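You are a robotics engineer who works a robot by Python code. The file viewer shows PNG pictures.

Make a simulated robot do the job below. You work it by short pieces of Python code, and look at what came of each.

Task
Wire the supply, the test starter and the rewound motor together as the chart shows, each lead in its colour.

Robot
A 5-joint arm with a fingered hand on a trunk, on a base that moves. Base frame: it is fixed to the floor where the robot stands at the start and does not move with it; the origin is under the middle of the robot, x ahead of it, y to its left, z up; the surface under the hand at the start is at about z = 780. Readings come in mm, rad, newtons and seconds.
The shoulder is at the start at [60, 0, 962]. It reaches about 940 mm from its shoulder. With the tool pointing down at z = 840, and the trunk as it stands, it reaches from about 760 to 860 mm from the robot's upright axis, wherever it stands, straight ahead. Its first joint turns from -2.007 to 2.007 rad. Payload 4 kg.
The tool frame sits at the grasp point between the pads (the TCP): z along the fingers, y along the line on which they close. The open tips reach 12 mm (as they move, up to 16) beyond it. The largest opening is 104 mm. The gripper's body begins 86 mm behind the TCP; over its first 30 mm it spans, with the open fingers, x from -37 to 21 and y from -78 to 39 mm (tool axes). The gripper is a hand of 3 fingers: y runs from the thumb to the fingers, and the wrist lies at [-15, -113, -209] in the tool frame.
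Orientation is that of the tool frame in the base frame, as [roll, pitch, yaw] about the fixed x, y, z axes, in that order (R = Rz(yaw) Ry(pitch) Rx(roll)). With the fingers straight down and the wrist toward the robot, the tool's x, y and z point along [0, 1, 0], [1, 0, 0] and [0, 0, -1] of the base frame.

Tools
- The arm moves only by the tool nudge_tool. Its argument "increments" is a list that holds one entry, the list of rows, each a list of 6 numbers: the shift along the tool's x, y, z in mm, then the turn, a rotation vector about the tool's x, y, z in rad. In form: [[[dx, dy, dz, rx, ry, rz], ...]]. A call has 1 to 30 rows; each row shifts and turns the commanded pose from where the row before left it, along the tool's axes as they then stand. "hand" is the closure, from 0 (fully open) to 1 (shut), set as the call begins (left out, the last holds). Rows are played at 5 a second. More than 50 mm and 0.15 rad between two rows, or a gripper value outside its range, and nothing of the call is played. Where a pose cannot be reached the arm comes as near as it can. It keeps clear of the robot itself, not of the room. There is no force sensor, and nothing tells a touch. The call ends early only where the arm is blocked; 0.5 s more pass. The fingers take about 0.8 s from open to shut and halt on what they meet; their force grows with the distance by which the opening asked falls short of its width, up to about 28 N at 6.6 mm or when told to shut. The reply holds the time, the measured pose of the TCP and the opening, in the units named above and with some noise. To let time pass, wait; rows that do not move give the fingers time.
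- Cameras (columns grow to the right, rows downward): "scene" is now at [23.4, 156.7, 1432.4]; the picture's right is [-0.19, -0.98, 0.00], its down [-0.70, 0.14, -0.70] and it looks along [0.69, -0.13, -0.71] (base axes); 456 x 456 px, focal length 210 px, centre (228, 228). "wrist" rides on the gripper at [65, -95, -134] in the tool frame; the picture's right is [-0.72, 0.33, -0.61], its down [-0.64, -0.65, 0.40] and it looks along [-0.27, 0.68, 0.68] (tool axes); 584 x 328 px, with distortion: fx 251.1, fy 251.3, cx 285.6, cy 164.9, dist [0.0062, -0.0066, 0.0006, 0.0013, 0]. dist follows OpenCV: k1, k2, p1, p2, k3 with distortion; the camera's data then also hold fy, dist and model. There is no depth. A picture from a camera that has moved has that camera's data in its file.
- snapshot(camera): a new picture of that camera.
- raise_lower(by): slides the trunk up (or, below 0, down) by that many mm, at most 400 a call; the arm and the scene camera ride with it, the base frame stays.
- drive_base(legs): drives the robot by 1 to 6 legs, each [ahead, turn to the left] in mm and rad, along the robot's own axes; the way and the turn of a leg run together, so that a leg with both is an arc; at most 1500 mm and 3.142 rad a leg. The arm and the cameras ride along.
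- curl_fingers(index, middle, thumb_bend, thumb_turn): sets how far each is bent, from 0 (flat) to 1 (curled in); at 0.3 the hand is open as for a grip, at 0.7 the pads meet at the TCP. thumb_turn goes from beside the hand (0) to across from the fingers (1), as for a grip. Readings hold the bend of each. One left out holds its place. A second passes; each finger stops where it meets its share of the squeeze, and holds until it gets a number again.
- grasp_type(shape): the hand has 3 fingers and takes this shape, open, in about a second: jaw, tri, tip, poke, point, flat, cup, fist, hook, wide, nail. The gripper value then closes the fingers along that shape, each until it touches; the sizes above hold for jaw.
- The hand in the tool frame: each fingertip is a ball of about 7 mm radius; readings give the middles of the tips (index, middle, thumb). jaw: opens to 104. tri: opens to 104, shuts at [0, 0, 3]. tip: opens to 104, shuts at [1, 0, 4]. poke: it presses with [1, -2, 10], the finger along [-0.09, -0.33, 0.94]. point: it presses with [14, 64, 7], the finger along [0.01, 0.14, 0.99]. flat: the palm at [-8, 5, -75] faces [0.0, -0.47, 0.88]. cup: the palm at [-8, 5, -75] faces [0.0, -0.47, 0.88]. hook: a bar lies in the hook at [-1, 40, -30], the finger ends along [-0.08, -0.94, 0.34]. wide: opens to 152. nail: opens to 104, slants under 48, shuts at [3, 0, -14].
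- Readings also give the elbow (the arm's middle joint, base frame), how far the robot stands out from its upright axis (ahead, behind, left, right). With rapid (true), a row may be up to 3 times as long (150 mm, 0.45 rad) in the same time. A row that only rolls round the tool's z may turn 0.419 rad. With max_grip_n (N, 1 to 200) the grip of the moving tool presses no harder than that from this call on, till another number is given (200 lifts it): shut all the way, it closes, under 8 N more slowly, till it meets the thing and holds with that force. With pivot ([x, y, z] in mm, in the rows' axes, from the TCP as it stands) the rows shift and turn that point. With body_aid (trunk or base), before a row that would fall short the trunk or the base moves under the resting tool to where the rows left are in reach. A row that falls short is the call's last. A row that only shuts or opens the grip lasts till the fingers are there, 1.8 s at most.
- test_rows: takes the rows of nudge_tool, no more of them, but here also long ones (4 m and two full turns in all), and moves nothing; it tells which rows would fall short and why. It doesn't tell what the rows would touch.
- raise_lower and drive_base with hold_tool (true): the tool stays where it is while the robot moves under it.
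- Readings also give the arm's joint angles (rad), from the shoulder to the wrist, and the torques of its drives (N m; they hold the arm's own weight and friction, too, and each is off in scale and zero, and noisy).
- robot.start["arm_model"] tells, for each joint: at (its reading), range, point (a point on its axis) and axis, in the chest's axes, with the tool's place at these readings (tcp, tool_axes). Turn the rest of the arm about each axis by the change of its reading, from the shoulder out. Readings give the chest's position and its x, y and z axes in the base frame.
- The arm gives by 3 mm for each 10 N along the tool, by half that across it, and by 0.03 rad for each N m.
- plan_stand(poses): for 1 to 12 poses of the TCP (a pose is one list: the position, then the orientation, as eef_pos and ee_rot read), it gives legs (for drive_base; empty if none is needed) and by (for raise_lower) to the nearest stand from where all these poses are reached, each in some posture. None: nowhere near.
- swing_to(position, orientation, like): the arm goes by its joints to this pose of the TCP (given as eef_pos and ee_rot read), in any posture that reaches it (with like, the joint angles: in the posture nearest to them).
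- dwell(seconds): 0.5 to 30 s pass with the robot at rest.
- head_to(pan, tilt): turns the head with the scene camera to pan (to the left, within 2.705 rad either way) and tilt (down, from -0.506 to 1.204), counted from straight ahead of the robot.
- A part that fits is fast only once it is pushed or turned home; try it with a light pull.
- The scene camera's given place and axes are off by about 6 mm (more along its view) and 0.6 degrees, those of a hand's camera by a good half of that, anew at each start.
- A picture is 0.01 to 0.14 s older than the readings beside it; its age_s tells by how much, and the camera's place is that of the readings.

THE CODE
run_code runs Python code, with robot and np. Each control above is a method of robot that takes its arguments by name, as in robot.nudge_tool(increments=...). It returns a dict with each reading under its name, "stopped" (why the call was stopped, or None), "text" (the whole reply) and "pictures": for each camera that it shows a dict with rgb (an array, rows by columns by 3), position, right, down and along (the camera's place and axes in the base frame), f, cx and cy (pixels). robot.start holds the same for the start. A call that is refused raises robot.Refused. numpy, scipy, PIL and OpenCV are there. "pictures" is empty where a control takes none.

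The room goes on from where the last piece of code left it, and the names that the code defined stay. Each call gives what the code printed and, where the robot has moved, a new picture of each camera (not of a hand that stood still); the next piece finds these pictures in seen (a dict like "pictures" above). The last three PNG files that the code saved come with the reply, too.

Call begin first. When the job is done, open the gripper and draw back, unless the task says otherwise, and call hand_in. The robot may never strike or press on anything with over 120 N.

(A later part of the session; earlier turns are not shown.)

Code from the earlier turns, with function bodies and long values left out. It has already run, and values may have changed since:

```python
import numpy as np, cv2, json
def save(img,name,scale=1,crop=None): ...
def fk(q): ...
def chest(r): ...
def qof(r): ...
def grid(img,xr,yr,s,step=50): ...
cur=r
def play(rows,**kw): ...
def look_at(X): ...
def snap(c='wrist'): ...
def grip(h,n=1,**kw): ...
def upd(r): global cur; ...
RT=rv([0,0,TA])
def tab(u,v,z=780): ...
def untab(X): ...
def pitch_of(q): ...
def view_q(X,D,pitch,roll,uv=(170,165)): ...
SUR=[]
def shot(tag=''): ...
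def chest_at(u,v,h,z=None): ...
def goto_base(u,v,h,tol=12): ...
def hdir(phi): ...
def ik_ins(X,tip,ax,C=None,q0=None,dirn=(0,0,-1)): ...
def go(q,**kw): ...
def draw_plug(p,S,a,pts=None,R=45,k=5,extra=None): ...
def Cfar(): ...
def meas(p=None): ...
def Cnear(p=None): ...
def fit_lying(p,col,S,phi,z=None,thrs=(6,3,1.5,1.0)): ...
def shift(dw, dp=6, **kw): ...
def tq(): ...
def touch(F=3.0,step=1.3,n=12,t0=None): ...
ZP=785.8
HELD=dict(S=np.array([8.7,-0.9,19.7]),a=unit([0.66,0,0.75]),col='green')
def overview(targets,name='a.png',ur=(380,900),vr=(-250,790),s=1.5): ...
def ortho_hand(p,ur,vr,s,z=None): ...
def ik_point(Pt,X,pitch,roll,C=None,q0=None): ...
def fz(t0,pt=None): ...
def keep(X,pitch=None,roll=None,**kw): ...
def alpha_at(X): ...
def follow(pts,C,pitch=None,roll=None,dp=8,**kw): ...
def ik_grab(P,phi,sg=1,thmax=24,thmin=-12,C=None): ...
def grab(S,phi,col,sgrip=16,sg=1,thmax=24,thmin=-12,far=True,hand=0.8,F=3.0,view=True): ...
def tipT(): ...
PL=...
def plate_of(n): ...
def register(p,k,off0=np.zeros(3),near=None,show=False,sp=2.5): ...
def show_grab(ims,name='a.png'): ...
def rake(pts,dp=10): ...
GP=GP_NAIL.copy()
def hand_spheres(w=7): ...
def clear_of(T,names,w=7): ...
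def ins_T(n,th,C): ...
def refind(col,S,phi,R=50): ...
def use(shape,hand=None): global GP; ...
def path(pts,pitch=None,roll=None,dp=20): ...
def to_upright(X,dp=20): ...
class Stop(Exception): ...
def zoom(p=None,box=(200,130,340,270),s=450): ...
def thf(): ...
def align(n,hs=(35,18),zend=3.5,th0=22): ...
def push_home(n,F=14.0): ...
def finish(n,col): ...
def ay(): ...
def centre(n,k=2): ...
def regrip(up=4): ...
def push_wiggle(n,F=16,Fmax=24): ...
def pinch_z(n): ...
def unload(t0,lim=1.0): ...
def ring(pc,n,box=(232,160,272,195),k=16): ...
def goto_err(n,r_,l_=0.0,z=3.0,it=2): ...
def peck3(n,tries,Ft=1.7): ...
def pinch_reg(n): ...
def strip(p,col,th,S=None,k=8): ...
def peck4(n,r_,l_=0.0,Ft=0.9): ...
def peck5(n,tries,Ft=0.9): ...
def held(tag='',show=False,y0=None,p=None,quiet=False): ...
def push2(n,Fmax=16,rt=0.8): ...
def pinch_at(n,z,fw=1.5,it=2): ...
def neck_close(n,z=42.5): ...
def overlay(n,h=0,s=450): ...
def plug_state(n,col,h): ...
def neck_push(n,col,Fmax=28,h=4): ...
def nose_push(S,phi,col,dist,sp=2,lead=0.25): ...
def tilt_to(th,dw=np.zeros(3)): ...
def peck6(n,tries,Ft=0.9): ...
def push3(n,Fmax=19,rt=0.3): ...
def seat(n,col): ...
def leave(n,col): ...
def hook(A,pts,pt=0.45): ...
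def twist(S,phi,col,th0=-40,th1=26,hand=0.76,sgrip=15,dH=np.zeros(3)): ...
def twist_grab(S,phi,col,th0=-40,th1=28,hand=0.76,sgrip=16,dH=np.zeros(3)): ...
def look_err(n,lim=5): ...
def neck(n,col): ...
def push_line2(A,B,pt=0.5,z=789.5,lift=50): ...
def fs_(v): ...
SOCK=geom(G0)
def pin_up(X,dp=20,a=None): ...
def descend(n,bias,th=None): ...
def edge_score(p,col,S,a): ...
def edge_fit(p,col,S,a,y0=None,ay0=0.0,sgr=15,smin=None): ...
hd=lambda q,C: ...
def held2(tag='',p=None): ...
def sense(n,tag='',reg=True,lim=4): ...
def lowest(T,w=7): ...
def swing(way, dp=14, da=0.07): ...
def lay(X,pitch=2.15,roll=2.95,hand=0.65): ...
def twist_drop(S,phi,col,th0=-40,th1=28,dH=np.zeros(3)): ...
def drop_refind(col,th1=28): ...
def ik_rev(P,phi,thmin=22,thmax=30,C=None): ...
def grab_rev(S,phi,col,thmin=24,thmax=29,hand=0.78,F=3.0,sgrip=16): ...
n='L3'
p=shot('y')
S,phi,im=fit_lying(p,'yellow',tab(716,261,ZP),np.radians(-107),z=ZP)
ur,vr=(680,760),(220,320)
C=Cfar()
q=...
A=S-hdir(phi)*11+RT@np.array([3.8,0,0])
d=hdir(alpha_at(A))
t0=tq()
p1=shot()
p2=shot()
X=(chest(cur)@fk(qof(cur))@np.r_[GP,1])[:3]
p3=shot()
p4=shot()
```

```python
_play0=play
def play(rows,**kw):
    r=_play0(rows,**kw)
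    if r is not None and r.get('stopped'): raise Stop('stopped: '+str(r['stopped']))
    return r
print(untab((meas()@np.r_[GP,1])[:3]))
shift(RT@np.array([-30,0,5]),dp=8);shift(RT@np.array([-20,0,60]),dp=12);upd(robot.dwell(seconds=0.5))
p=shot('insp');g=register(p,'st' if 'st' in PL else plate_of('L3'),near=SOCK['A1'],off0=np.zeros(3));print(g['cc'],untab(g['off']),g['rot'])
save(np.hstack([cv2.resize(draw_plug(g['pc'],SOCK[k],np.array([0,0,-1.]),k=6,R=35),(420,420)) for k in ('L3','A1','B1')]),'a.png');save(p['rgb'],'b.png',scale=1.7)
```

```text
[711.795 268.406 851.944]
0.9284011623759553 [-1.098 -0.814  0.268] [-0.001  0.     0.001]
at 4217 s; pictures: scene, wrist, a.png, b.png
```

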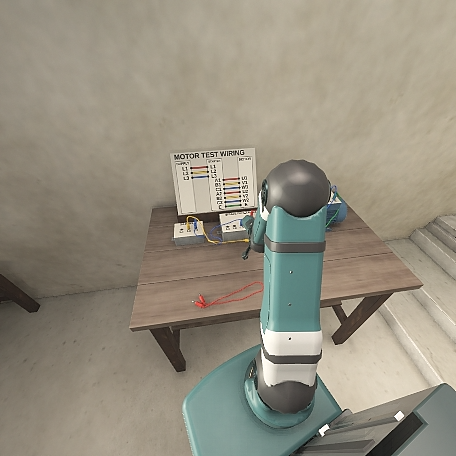

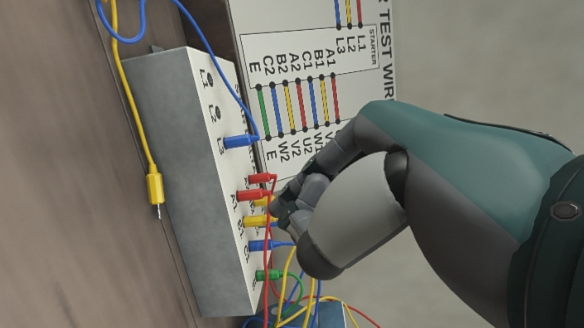

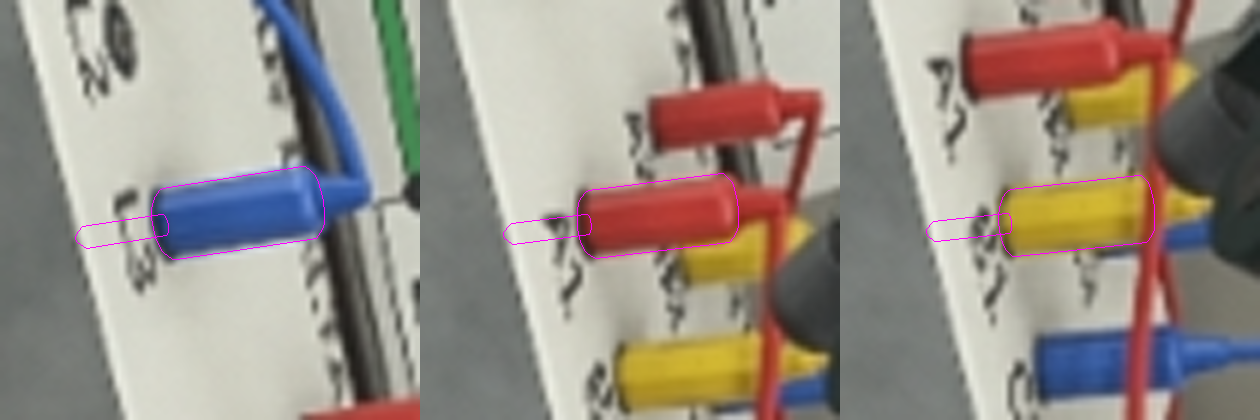

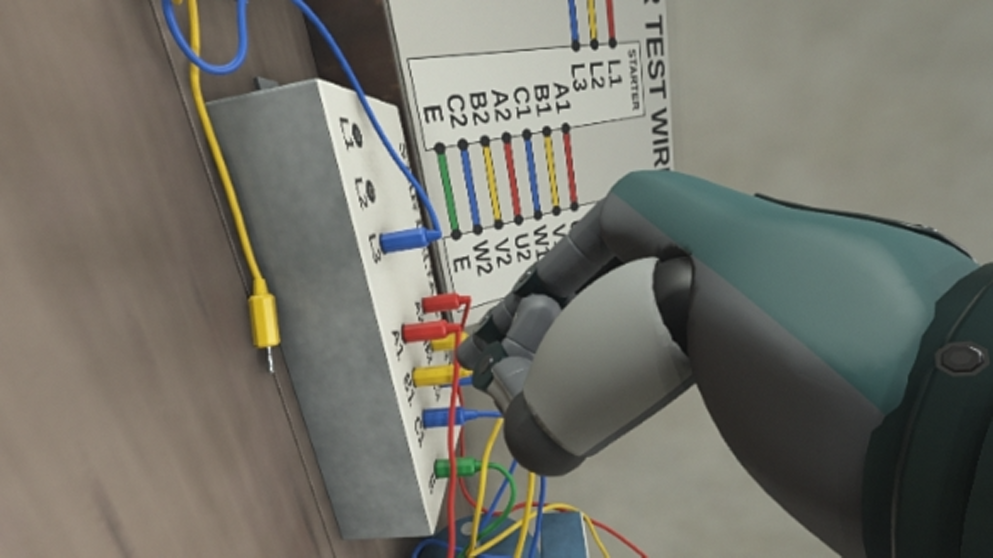

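```python
swing([(np.r_[A[:2],890]-d*80,0.28,0.0),(np.r_[A[:2],825]-d*40,0.28,0.0),(np.r_[A[:2],815]-d*12,0.28,0.0)],dp=12)
upd(robot.dwell(seconds=0.5));t0=tq()
follow([np.r_[A[:2],811]-d*3],Cnear(),dp=5);print(untab((meas()@np.r_[GP,1])[:3]),fz(t0))
follow([np.r_[A[:2],807]],Cnear(),dp=5);print(untab((meas()@np.r_[GP,1])[:3]),fz(t0));p1=shot()
save(zoom(p1,(200,130,360,290),640),'a.png')
```

```text
[722.623 275.507 811.574] -0.2462351275384498
[724.315 275.669 809.791] 1.9339329246356665
at 4224 s; pictures: scene, wrist, a.png
```

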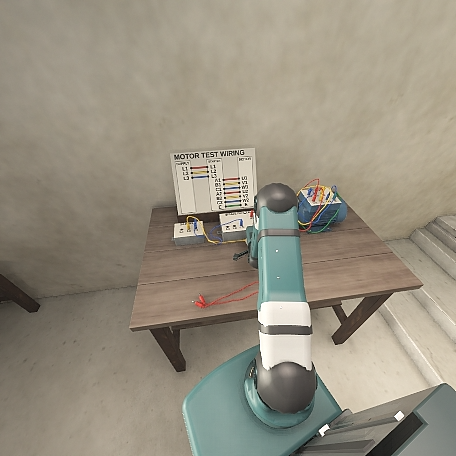

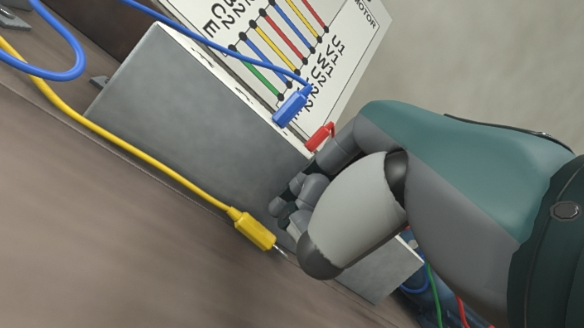

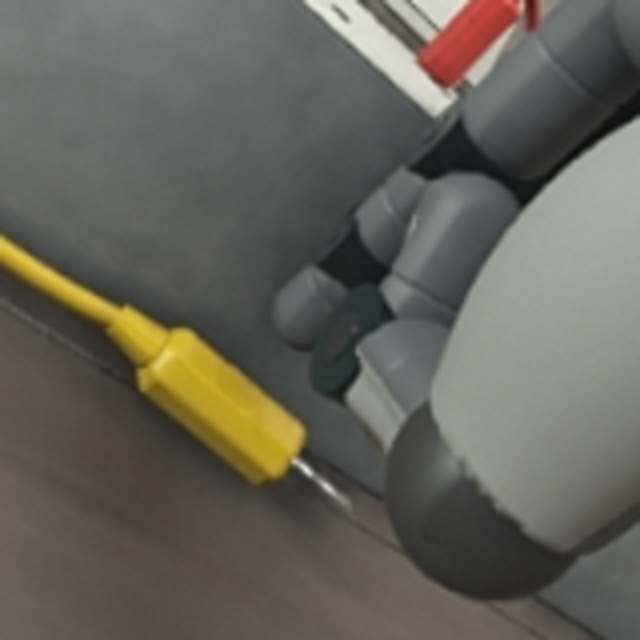

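```python
A=S-hdir(phi)*9+RT@np.array([2.0,0,0]);print(untab(A))
follow([np.r_[A[:2],813]-d*4],Cnear(),dp=5)
follow([np.r_[A[:2],813]-d*2],Cnear(),pitch=0.22,dp=5);follow([np.r_[A[:2],809]],Cnear(),dp=5);upd(robot.dwell(seconds=0.5));t0=tq()
follow([np.r_[A[:2],804]],Cnear(),dp=5);print(untab((meas()@np.r_[GP,1])[:3]),fz(t0))
touch(1.8,step=1.0,t0=t0,n=8);p2=shot();print(untab((meas()@np.r_[GP,1])[:3]))
X=(chest(cur)@fk(qof(cur))@np.r_[GP,1])[:3];ps=[p2]
if X[2]<802.5:
    rake([X+RT@np.array([-15,2,-0.5])],dp=4);ps.append(shot());print(fz(t0))
    rake([X+RT@np.array([-35,6,0])],dp=4);ps.append(shot());print(fz(t0))
save(np.hstack([zoom(p,(200,140,340,280),450) for p in ps]),'a.png')
```

```text
[722.662 273.858 785.8  ]
[721.455 274.201 804.242] 0.10027915014884538
touch z 796.6 F 3.1
[721.996 273.459 796.821]
1.1679672542910406
0.35514507556821157
at 4235 s; pictures: scene, wrist, a.png
```

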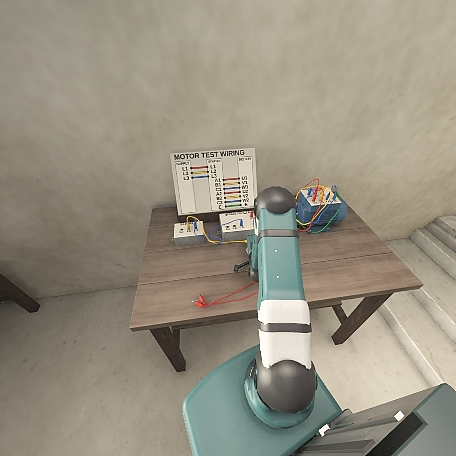

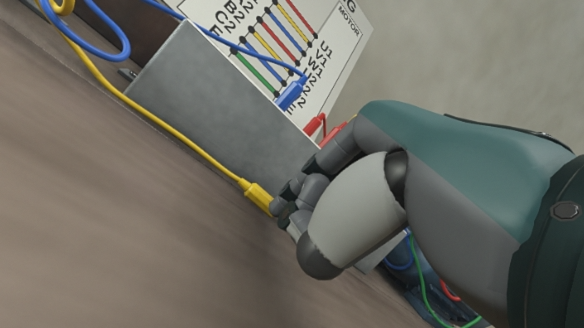

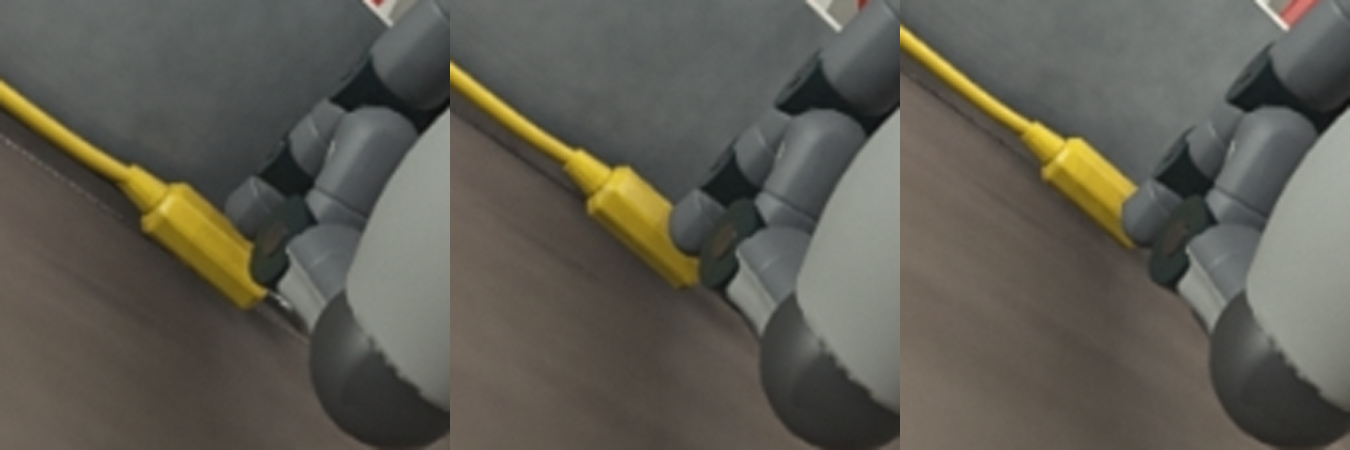

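```python
shift([0,0,25],dp=8);swing([(tab(660,270,880),0.5,0.0),(tab(670,225,890),0.8,0.0)],dp=14);upd(robot.dwell(seconds=0.5));p=shot('y')
S,phi,im=refind('yellow',tab(708,268,ZP),np.radians(-112),R=35)
ur,vr=(670,750),(220,330);save(np.hstack([cv2.resize(grid(ortho_hand(p,ur,vr,8,z=783),ur,vr,8,10),(880,640)),cv2.resize(im,(640,640))]),'a.png')
```

```text
plug yellow [716.69  280.822 785.8  ] phi -107.6 len 40.0 wid 15.5
fit yellow [711.433 264.454 785.8  ] phi -107.4 n 100 rms 0.21
at 4239 s; pictures: scene, wrist, a.png
```

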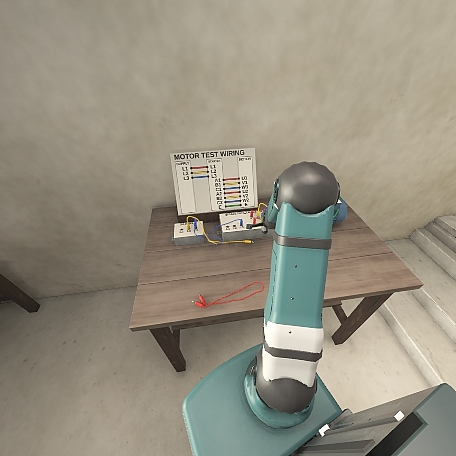

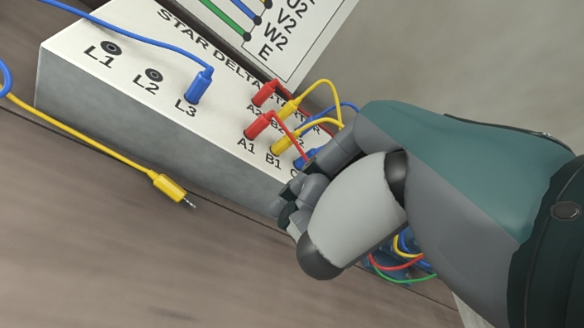

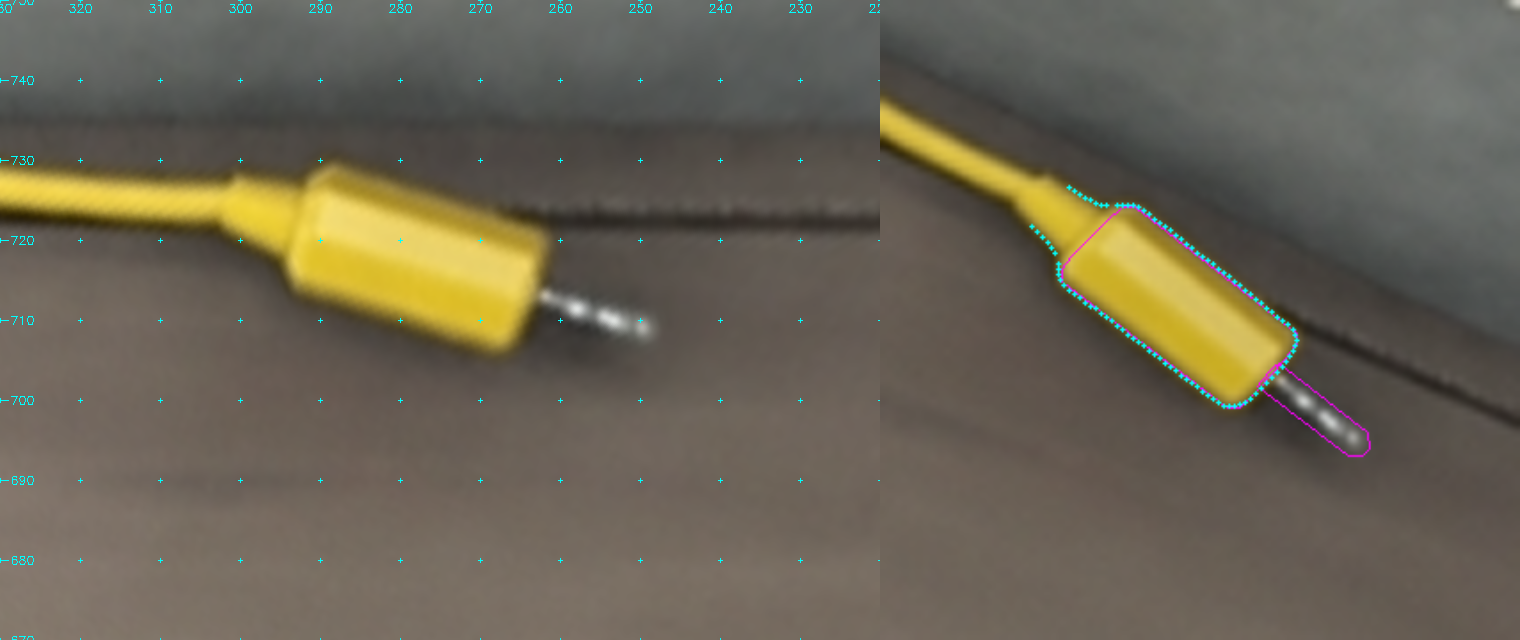

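```python
A=tab(722.8,276.5)
swing([(np.r_[A[:2],880]-d*70,0.3,0.0),(np.r_[A[:2],825]-d*35,0.22,0.0),(np.r_[A[:2],813]-d*8,0.22,0.0)],dp=12)
follow([np.r_[A[:2],808]],Cnear(),dp=5);upd(robot.dwell(seconds=0.5));t0=tq()
follow([np.r_[A[:2],801]],Cnear(),dp=5);print(untab((meas()@np.r_[GP,1])[:3]),fz(t0))
touch(2.5,step=1.2,t0=t0,n=8);ps=[shot()];print(untab((meas()@np.r_[GP,1])[:3]))
for k in range(8):
    z=(meas()@np.r_[GP,1])[2];f_=fz(t0)
    shift(RT@np.array([-1.6,0,0])+[0,0,-1.1 if (z>790.5 and f_<3) else 0]);print('%.1f/%.1f'%(z,f_),end=' ')
ps.append(shot());print(untab((meas()@np.r_[GP,1])[:3]))
save(np.hstack([zoom(p,(200,140,340,280),450) for p in ps]),'a.png')
```

```text
[722.961 275.454 799.99 ] -0.4560437311389812
touch z 791.3 F -0.1
[722.663 275.903 791.287]
791.3/-0.1 789.5/0.0 790.6/-0.0 789.5/0.0 788.8/0.2 789.7/0.0 789.7/0.3 789.1/0.3 [711.964 275.852 788.14 ]
at 4254 s; pictures: scene, wrist, a.png
```

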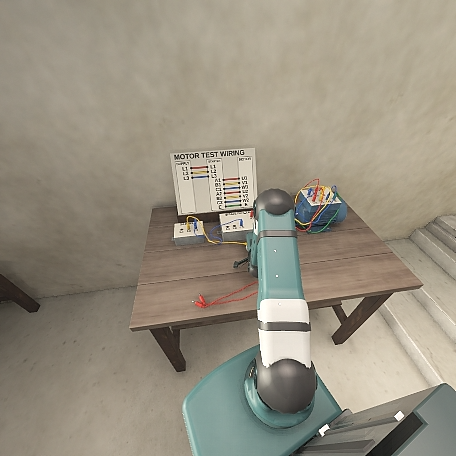

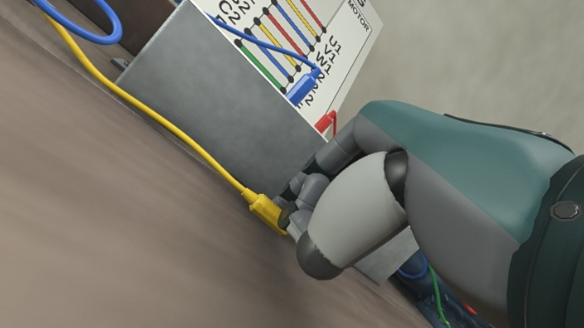

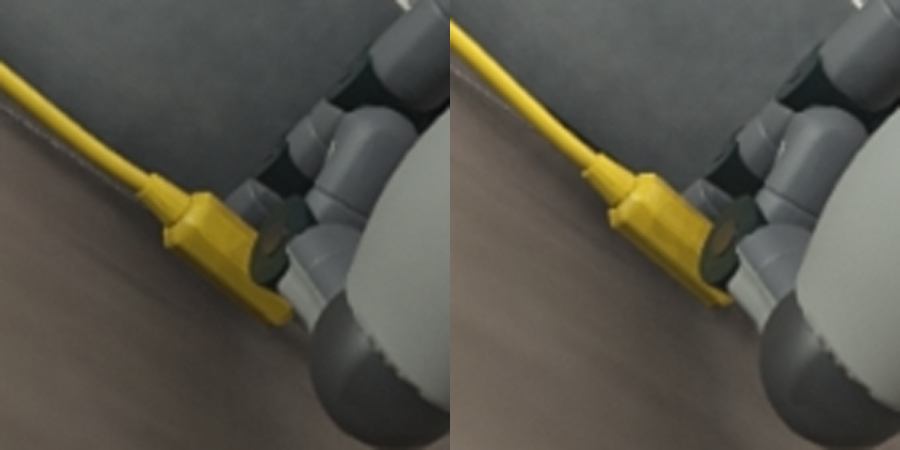

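```python
shift([0,0,1.2]);C=chest(cur);X=(C@fk(qof(cur))@np.r_[GP,1])[:3]
follow([X+RT@np.array([-10,4,0]),X+RT@np.array([-22,9,0])],C,dp=5);ps=[shot()]
follow([X+RT@np.array([-35,15,0])],C,pitch=0.32,dp=5);follow([X+RT@np.array([-50,23,0])],C,pitch=0.42,dp=5);ps.append(shot());print(fz(t0),untab((meas()@np.r_[GP,1])[:3]))
save(np.hstack([zoom(p,(190,120,350,280),500) for p in ps]),'a.png')
```

```text
1.318166079953081 [660.898 298.348 789.778]
at 4259 s; pictures: scene, wrist, a.png
```

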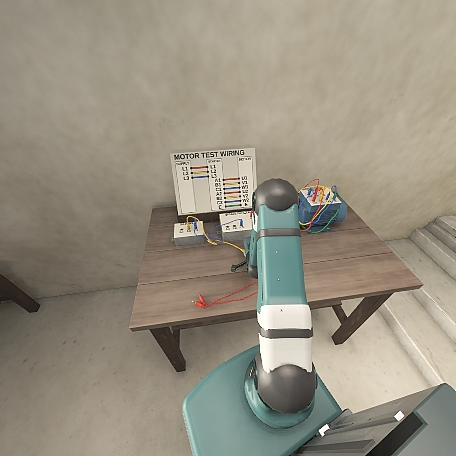

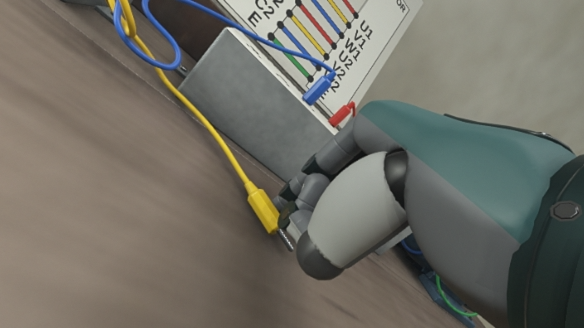

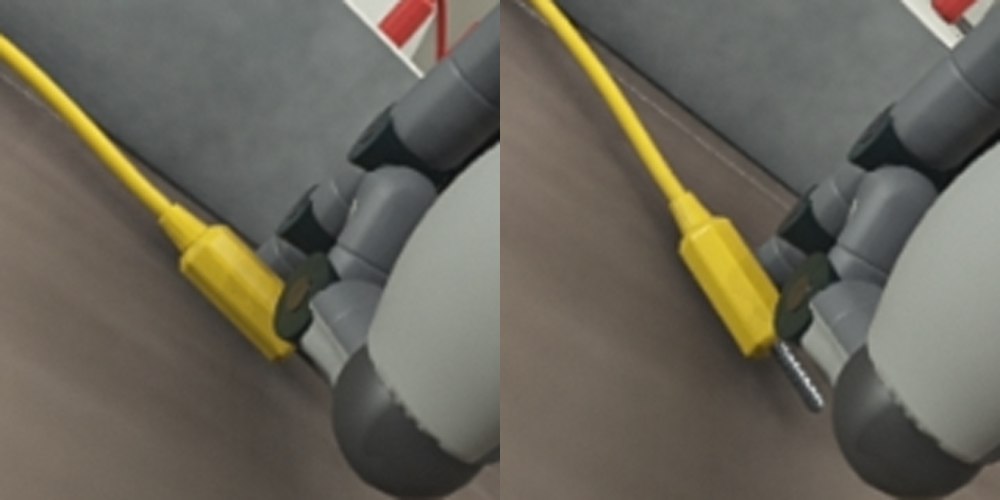

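```python
C=chest(cur);X=(C@fk(qof(cur))@np.r_[GP,1])[:3]
follow([X+RT@np.array([-12,6,0]),X+RT@np.array([-25,14,0])],C,dp=5)
shift(RT@np.array([4,-3,0]));shift([0,0,45],dp=10)
swing([(tab(620,270,880),0.9,0.0)],dp=14);upd(robot.dwell(seconds=0.5))
S,phi,im=refind('yellow',tab(615,310,ZP),np.radians(-135),R=40);save(im,'a.png');print(untab(S),np.degrees(phi),np.degrees(alpha_at(S)))
use('nail',0.78);print(ik_rev(S-hdir(phi)*16,phi,24,30))
```

```text
plug yellow [635.041 323.847 785.8  ] phi -144.5 len 36.2 wid 14.4
fit yellow [621.859 314.637 785.8  ] phi -144.6 n 122 rms 0.28
[621.859 314.637 785.8  ] -144.58382829213073 -5.582077620403964
(array([ 0.316,  1.455,  0.557,  1.937, -2.377]), {'th': np.float64(30.0), 'skew': np.float64(20.0), 'err': np.float64(0.0), 'dot': np.float64(0.81)})
at 4268 s; pictures: scene, wrist, a.png
```

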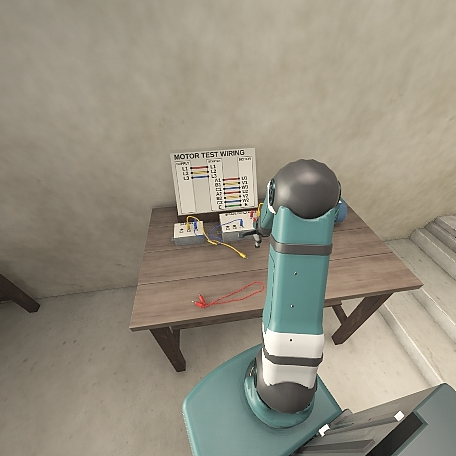

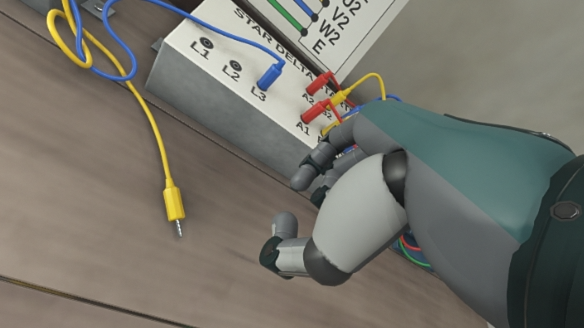

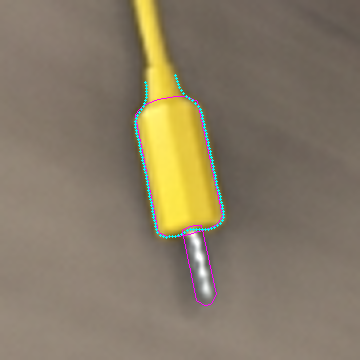

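```python
keep(tab(560,330,1000))
goto_base(58,420,0.05)
P=S-hdir(phi)*16;print(np.degrees(alpha_at(S)))
for dP in ([0,0,5],np.array([0,0,35])-hdir(phi)*8,[0,0,110]):
    for thm in (28,32):
        q,info=ik_rev(P+dP,phi,thm-1,thm);print(q.round(2),info)
T,e,q=ins_T('L2',np.radians(26),Cfar());print(e,clear_of(T,['L3','A1']))
```

```text
base [ 54.273 415.569] 1.1459155902616476
-11.412925502256696
[ 0.14  1.43  0.58  1.92 -2.42] {'th': np.float64(28.0), 'skew': np.float64(15.9), 'err': np.float64(0.0), 'dot': np.float64(0.85)}
[ 0.13  1.5   0.46  2.   -2.36] {'th': np.float64(31.0), 'skew': np.float64(13.5), 'err': np.float64(0.4), 'dot': np.float64(0.83)}
[ 0.13  1.4   0.55  1.98 -2.42] {'th': np.float64(28.0), 'skew': np.float64(16.5), 'err': np.float64(0.0), 'dot': np.float64(0.85)}
[ 0.12  1.42  0.52  2.   -2.36] {'th': np.float64(31.0), 'skew': np.float64(14.2), 'err': np.float64(2.6), 'dot': np.float64(0.84)}
[ 0.14  1.2   0.72  2.   -2.44] {'th': np.float64(27.0), 'skew': np.float64(16.8), 'err': np.float64(0.4), 'dot': np.float64(0.85)}
[ 0.13  1.21  0.71  2.   -2.36] {'th': np.float64(31.0), 'skew': np.float64(13.7), 'err': np.float64(4.6), 'dot': np.float64(0.85)}
2.826840161192705e-13 {'L3': 12.0, 'A1': 67.4}
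at 4279 s; pictures: scene, wrist
```

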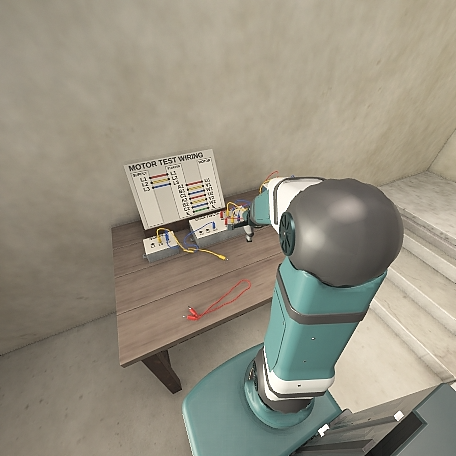

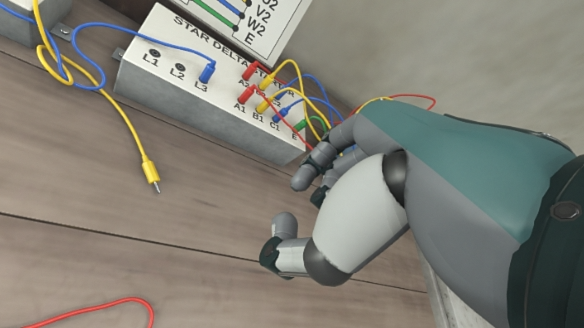

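```python
print(ik_grab(S-hdir(phi)*13,phi,-1,8,-30)[1])
swing([(tab(600,320,920),0.85,0.5)],dp=20)
S,phi,ims=grab(S,phi,'yellow',sg=-1,sgrip=13,thmin=-28,thmax=8,hand=0.79,far=False)
save(np.hstack([cv2.resize(i,(400,400),interpolation=cv2.INTER_CUBIC) for i in ims]),'a.png');print(HELD['S'],HELD['a'])
```

```text
{'th': np.float64(-30.0), 'skew': np.float64(-7.2), 'err': np.float64(0.0)}
fit yellow [619.677 315.478 785.8  ] phi -144.7 n 126 rms 0.27
{'th': np.float64(-28.0), 'skew': np.float64(-9.2), 'err': np.float64(0.0)}
touch z 788.3 F 5.2
w 9.9 7.0 [[4.7, 10.1, -13.9], [-9.0, -2.4, -57.9], [3.2, -11.9, -15.2]]
[ -9.434  -2.288 -20.485] [-0.871 -0.155 -0.467]
at 4291 s; pictures: scene, wrist, a.png
```

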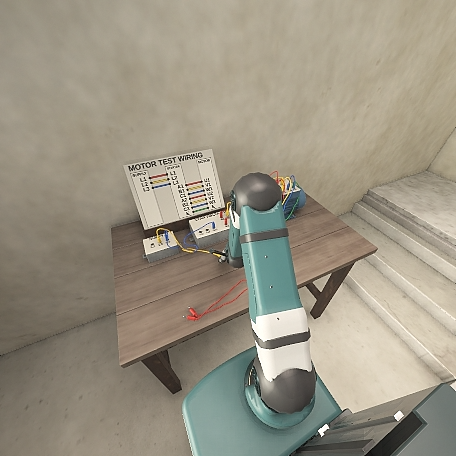

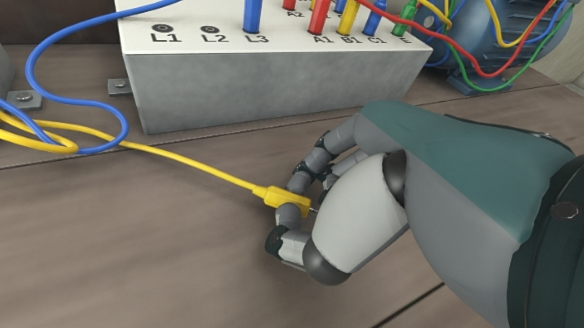

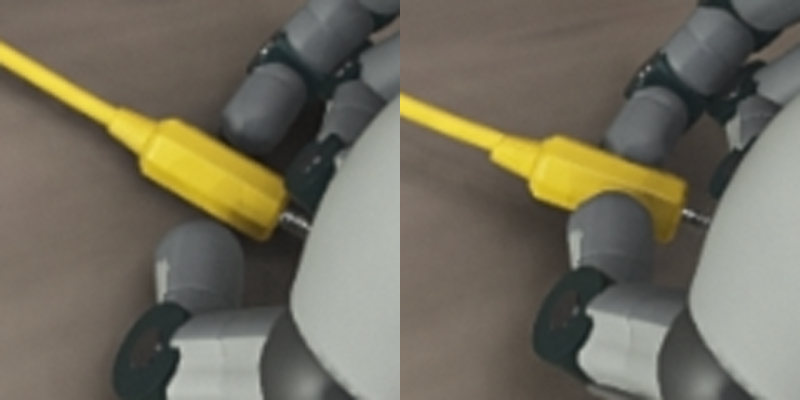

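```python
q=qof(cur)
swing([(tab(590,298,810),pitch_of(q),q[4]),(tab(558,280,810),pitch_of(q),q[4]),(tab(563,286,806),pitch_of(q),q[4])],dp=8);print(cur['width'])
upd(robot.dwell(seconds=0.5));t0=tq();follow([tab(563,286,794)],Cnear(),dp=6);touch(1.5,t0=t0,n=5)
P=(meas()@np.r_[GP,1])[:3];grip(0.7,3);shift([0,0,50],dp=12)
swing([(P+RT@np.array([-25,-45,85]),0.92,0.1)],dp=14);upd(robot.dwell(seconds=0.5))
S,phi,im=refind('yellow',np.r_[P[:2],ZP]+hdir(phi)*13,phi,R=35);save(im,'a.png');print(untab(S),np.degrees(phi),np.degrees(alpha_at(S)))
q,info=ik_rev(S-hdir(phi)*16,phi,24,30);T=Cfar()@fk(q);print(q.round(2),info,clear_of(T,['L3','A1','B1']),untab((T@[-15,-113,-209,1])[:3]),untab((T@[65,-95,-134,1])[:3]))
```

```text
6.4
touch z 788.3 F 2.3
plug yellow [595.066 318.051 785.8  ] phi -1.0 len 12.1 wid 6.9
fit yellow [614.158 333.499 785.8  ] phi 31.2 n 106 rms 0.24
[614.158 333.499 785.8  ] 31.15069696478138 -9.368836469356125
[ 0.14  1.29  0.89  1.77 -2.38] {'th': np.float64(30.0), 'skew': np.float64(-18.4), 'err': np.float64(0.0), 'dot': np.float64(-0.82)} {'L3': 6.8, 'A1': 56.8, 'B1': 88.0} [759.075 337.736 945.665] [676.05  268.214 920.713]
at 4305 s; pictures: scene, wrist, a.png
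```

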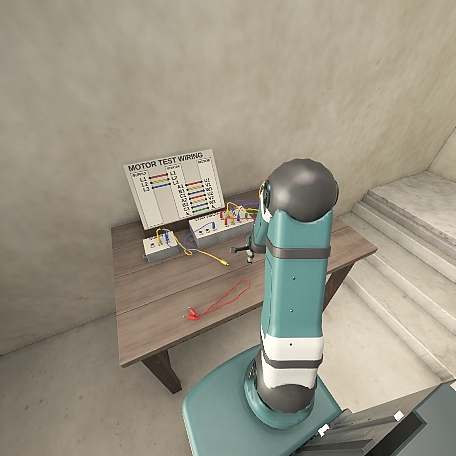

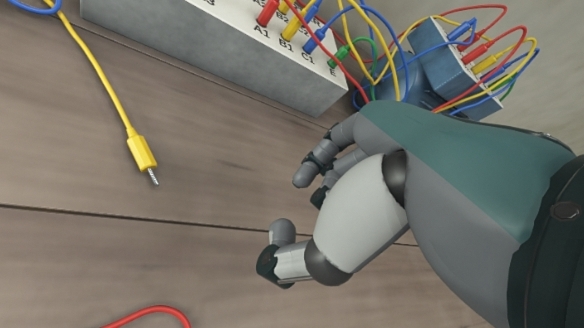

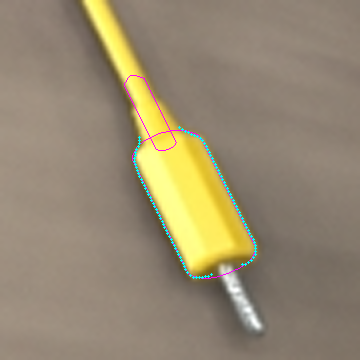

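```python
S,phi,im=fit_lying(SUR[-1],'yellow',tab(589,318,ZP),np.radians(-149),z=ZP);save(im,'a.png')
def box_clear(T,w=7):
    H=hand_spheres(w);P=np.array([untab(x) for x in H[:,:3]@T[:3,:3].T+T[:3,3]]);lo=np.array([734,101,700]);hi=np.array([871,398,850.5])
    return round(float((np.linalg.norm(np.maximum(np.maximum(lo-P,P-hi),0),axis=1)-H[:,3]).min()),1)
P=S-hdir(phi)*16
for b in [(54,415,0.02),(54,470,0.02),(54,520,0.02),(54,570,0.02)]:
    C=chest_at(*b)
    for thm in (26,30):
        q,info=ik_rev(P+[0,0,3],phi,thm,thm,C);T=C@fk(q);print(b,q.round(2),info,clear_of(T,['L3','A1','B1']),box_clear(T),untab((T@[65,-95,-134,1])[:3]).round())
```

```text
fit yellow [589.43  318.481 785.8  ] phi -148.6 n 120 rms 0.25
(54, 415, 0.02) [ 0.14  1.25  0.94  1.73 -2.46] {'th': np.float64(26.0), 'skew': np.float64(21.6), 'err': np.float64(0.0), 'dot': np.float64(0.84)} {'L3': 17.2, 'A1': 63.8, 'B1': 94.0} 14.8 [676. 267. 924.]
(54, 415, 0.02) [ 0.14  1.3   0.86  1.79 -2.38] {'th': np.float64(30.0), 'skew': np.float64(18.4), 'err': np.float64(0.0), 'dot': np.float64(0.82)} {'L3': 9.3, 'A1': 59.4, 'B1': 90.6} 7.0 [679. 270. 924.]
(54, 470, 0.02) [ 0.25  1.3   0.83  1.78 -2.46] {'th': np.float64(26.0), 'skew': np.float64(15.5), 'err': np.float64(0.0), 'dot': np.float64(0.87)} {'L3': 9.9, 'A1': 51.1, 'B1': 80.3} 13.8 [669. 259. 924.]
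(54, 470, 0.02) [ 0.24  1.36  0.74  1.85 -2.38] {'th': np.float64(30.0), 'skew': np.float64(12.2), 'err': np.float64(0.0), 'dot': np.float64(0.85)} {'L3': 1.2, 'A1': 45.5, 'B1': 75.5} 6.2 [672. 262. 924.]
(54, 520, 0.02) [ 0.34  1.39  0.65  1.87 -2.46] {'th': np.float64(26.0), 'skew': np.float64(10.1), 'err': np.float64(0.0), 'dot': np.float64(0.88)} {'L3': 6.3, 'A1': 41.0, 'B1': 68.5} 13.6 [663. 254. 924.]
(54, 520, 0.02) [ 0.34  1.47  0.51  1.97 -2.38] {'th': np.float64(30.0), 'skew': np.float64(6.8), 'err': np.float64(0.0), 'dot': np.float64(0.86)} {'L3': -3.0, 'A1': 34.2, 'B1': 62.6} 6.0 [666. 256. 924.]
(54, 570, 0.02) [ 0.43  1.53  0.36  2.   -2.47] {'th': np.float64(26.0), 'skew': np.float64(5.3), 'err': np.float64(3.0), 'dot': np.float64(0.9)} {'L3': 10.7, 'A1': 37.7, 'B1': 62.8} 17.8 [652. 250. 926.]
(54, 570, 0.02) [ 0.43  1.53  0.36  2.   -2.39] {'th': np.float64(30.0), 'skew': np.float64(2.3), 'err': np.float64(7.3), 'dot': np.float64(0.89)} {'L3': 9.6, 'A1': 37.4, 'B1': 62.7} 16.5 [650. 255. 928.]
at 4305 s; pictures: a.png
```

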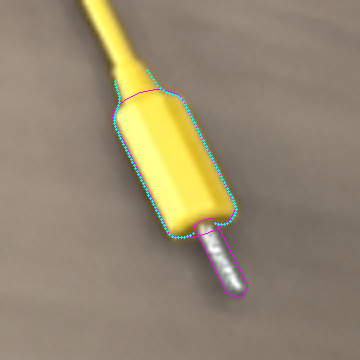

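```python
swing([(tab(585,320,900),0.85,0.5)],dp=20)
S,phi,ims=grab(S,phi,'yellow',sg=-1,sgrip=14,thmin=-28,thmax=8,hand=0.79,far=False)
q=qof(cur);pt=pitch_of(q);r0=q[4];print(pt,r0)
if cur['width']>4:
    swing([(tab(560,300,815),pt,r0),(tab(525,285,820),1.0,0.2)],dp=8);p1=shot();print(cur['width'])
    swing([(tab(520,290,820),1.1,-0.55)],dp=8);p2=shot();print(cur['width'])
    save(np.vstack([p1['rgb'],p2['rgb']]),'a.png',scale=1.3)
```

```text
fit yellow [589.204 317.198 785.8  ] phi -148.8 n 124 rms 0.32
{'th': np.float64(-28.0), 'skew': np.float64(-12.6), 'err': np.float64(0.0)}
touch z 788.5 F 4.3
w 9.3 6.9 [[4.0, 10.3, -13.2], [-8.8, -2.4, -58.6], [2.2, -12.2, -16.1]]
0.7812999999999999 0.723
6.6
6.6
at 4325 s; pictures: scene, wrist, a.png
```

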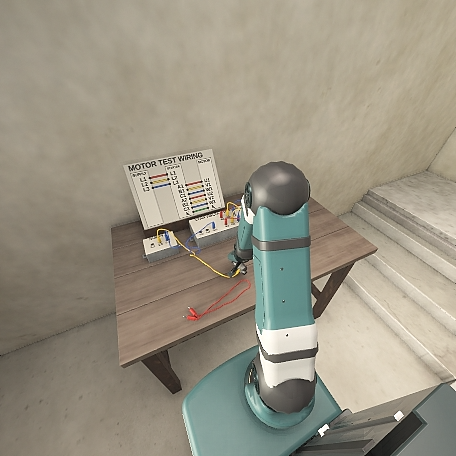

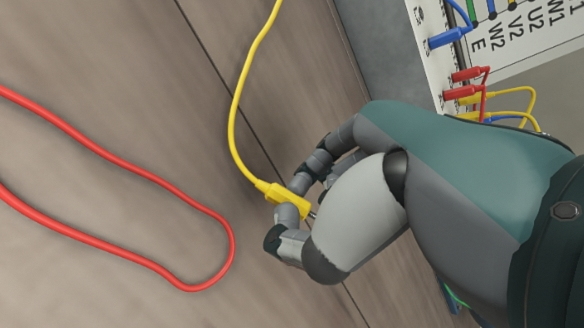

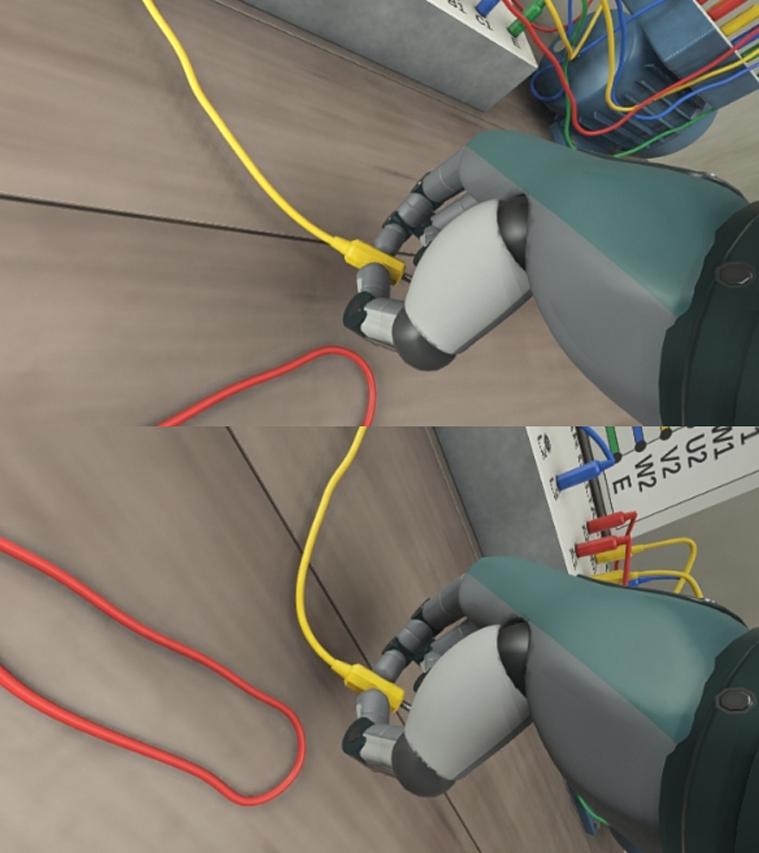

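```python
swing([(tab(550,300,808),0.9,0.3)],dp=8)
upd(robot.dwell(seconds=0.5));t0=tq();follow([tab(552,302,795)],Cnear(),dp=6);touch(1.5,t0=t0,n=6)
P=(meas()@np.r_[GP,1])[:3];grip(0.7,3);shift([0,0,50],dp=12)
swing([(P+RT@np.array([-15,-45,85]),0.92,0.1)],dp=14);upd(robot.dwell(seconds=0.5))
S,phi,im=refind('yellow',np.r_[P[:2],ZP]+hdir(-2.2)*8,-2.2,R=55);save(im,'a.png');print(untab(S),np.degrees(phi),np.degrees(alpha_at(S)))
q,info=ik_rev(S-hdir(phi)*16,phi,24,30);T=Cfar()@fk(q);print(q.round(2),info,clear_of(T,['L3','A1','B1']),box_clear(T))
```

```text
touch z 787.5 F 1.8
plug yellow [551.258 305.335 785.8  ] phi -130.9 len 37.7 wid 14.5
fit yellow [540.328 292.573 785.8  ] phi -130.2 n 111 rms 0.22
[540.328 292.573 785.8  ] -130.23730905865648 -16.173220608097385
[ 0.2   1.11  1.25  1.55 -2.46] {'th': np.float64(26.0), 'skew': np.float64(-0.3), 'err': np.float64(0.0), 'dot': np.float64(0.9)} {'L3': 37.0, 'A1': 59.0, 'B1': 81.8} 46.3
at 4340 s; pictures: scene, wrist, a.png
```

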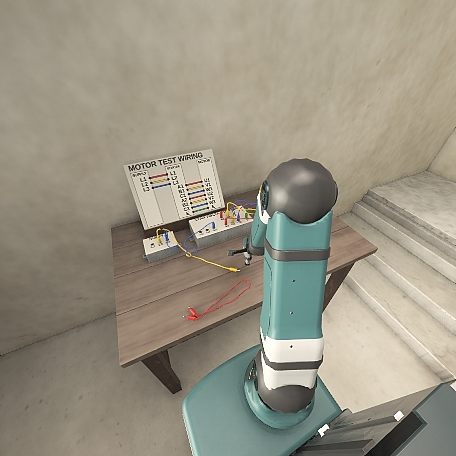

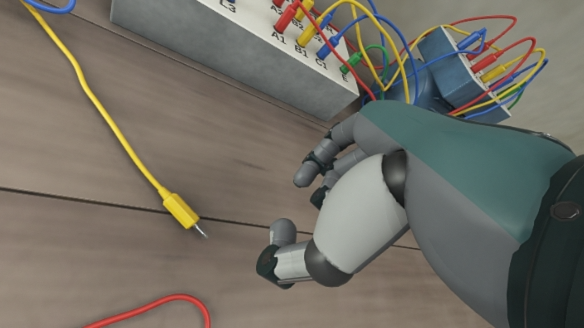

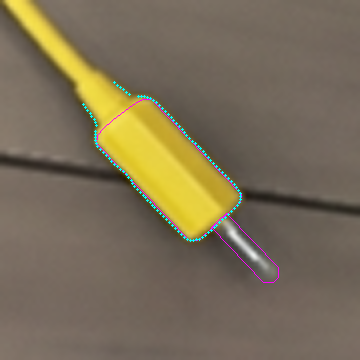

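```python
grip(0.78,3)
S,phi,ims=grab_rev(S,phi,'yellow',thmin=27,thmax=29);show_grab(ims);print(ay(),thf())
```

```text
fit yellow [540.462 295.06  785.8  ] phi -130.5 n 120 rms 0.19
{'th': np.float64(27.0), 'skew': np.float64(-0.5), 'err': np.float64(0.0), 'dot': np.float64(0.89)}
touch z 788.4 F 4.8
w 9.4 5.8 [[4.9, 9.7, -12.7], [-9.0, -1.9, -57.6], [3.5, -13.0, -15.5]]
got w 5.8 S [15.9 -2.3 -3.8] th 34.1 res 0.21 n 50 tip [529.6 280.7 798.8] off-vert 83.1
-0.12020105075197902 34.08096044032443
at 4362 s; pictures: scene, wrist, c.png, a.png
```

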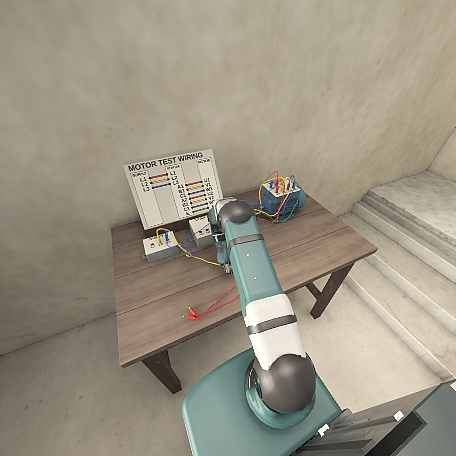

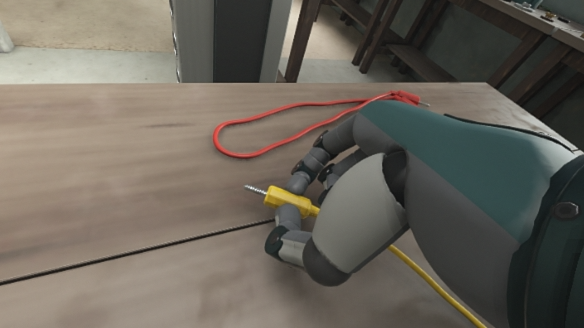

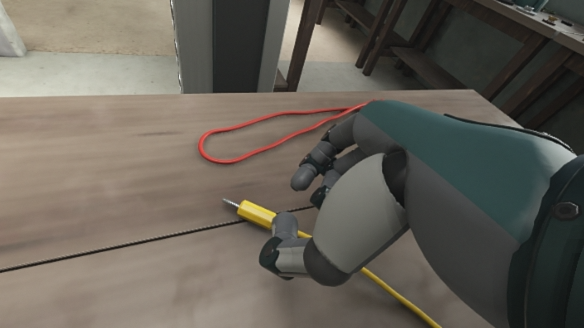

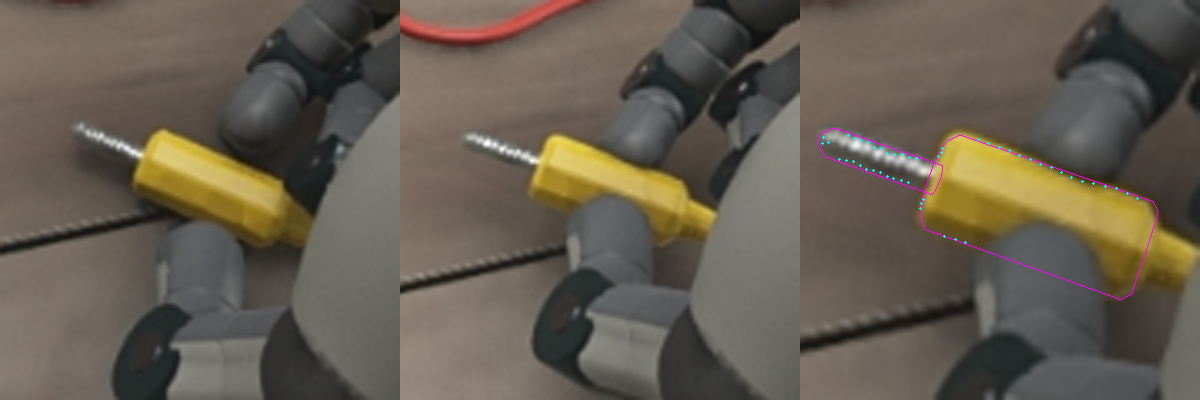

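```python
n='L2'
qi,e=ik_ins(SOCK[n]+RT@np.array([-110,0,70]),tipT(),HELD['a'],C=Cfar());Xi=(Cfar()@fk(qi)@np.r_[GP,1])[:3];print(qi,pitch_of(qi),untab(Xi))
q=qof(cur)
swing([(tab(560,320,860),2.2,q[4]),(tab(590,335,900),1.57,-1.8),(tab(625,340,930),0.9,-1.45),(Xi,pitch_of(qi),qi[4])],dp=14,da=0.07)
im=held('a');print(cur['fingertips'],ay());save(im,'b.png')
look_at(tab(720,420,830));p=snap('scene');save(cv2.resize(p['rgb'][140:320,140:320],(810,810),interpolation=cv2.INTER_CUBIC),'a.png')
```

```text
[ 0.123  0.35   2.269 -0.584 -1.184] 0.46406120768900694 [659.396 339.641 954.525]
a w 5.9 S [18.3 -2.3 -4.8] th 26.5 res 0.09 n 45 tip [655.1 343.7 919.6] off-vert 7.7
[[6.0, 9.5, -12.7], [-9.0, -1.9, -57.6], [5.2, -13.2, -14.8]] -0.07284838750352443
at 4372 s; pictures: scene, wrist, b.png, a.png
```

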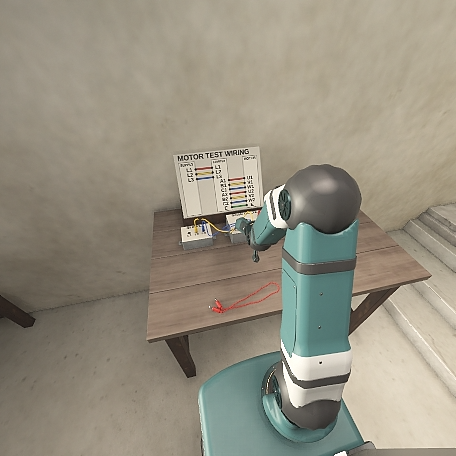

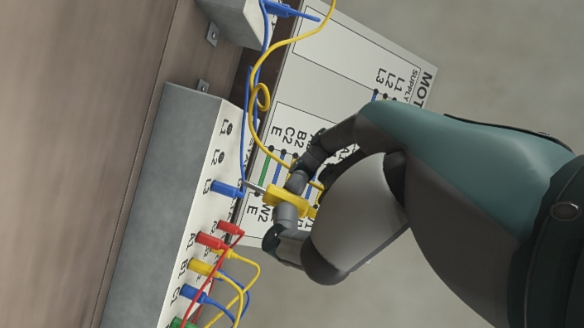

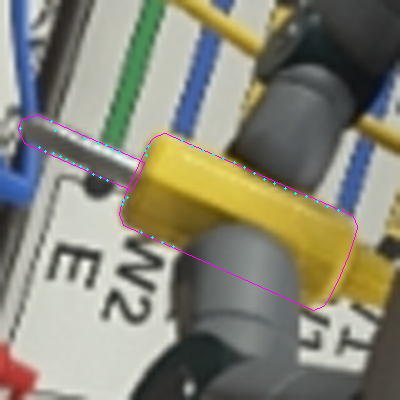

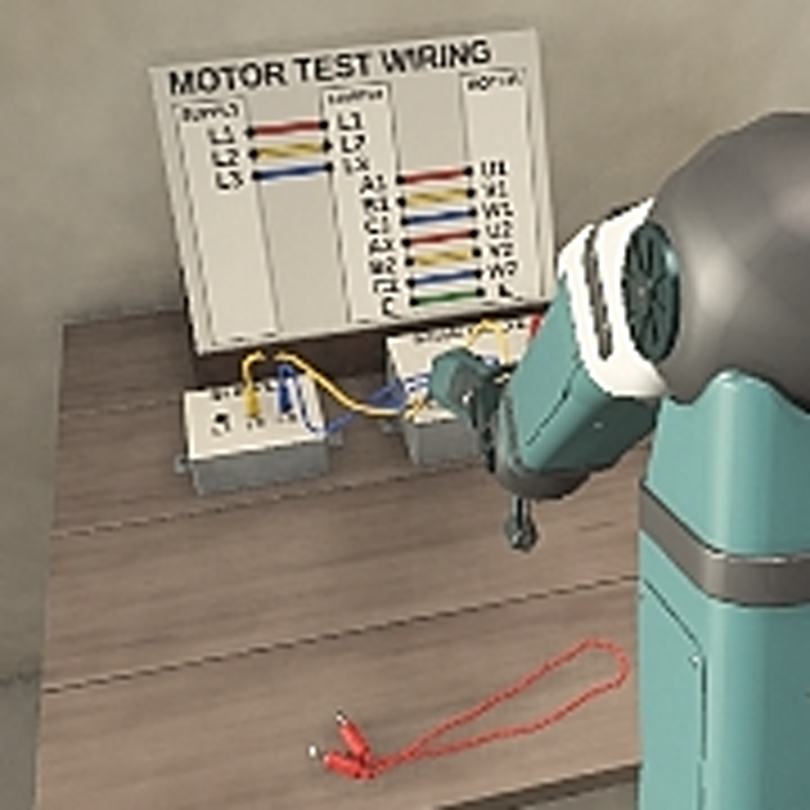

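```python
to_upright(SOCK[n]+RT@np.array([-45,0,62]),dp=10);held2('b');p1=SUR[-1]
to_upright(SOCK[n]+[0,0,55],dp=10);HELD['off']=np.zeros(3);HELD['freeze']=False
held2('c');sense(n,'50');save(np.hstack([zoom(p1,(160,40,380,260),500),zoom(None,(160,40,380,260),500),cv2.resize(HELD['im'],(500,500))]),'a.png');print(cur['fingertips'])
```

```text
b w 5.9 S [18.6 -2.3 -5. ] th 25.1 res 0.21 n 50
c w 5.9 S [18.6 -2.3 -5.2] th 24.5 res 0.15 n 49
50 w 5.9 S [18.6 -2.3 -5. ] th 25.2 res 0.17 n 50
   err [-1.072  0.125 53.075] cc 0.96 n 14379 off [-0.932 -0.926 -0.463]
[[6.0, 9.5, -12.7], [-9.0, -1.9, -57.6], [5.2, -13.2, -14.8]]
at 4376 s; pictures: scene, wrist, a.png
```

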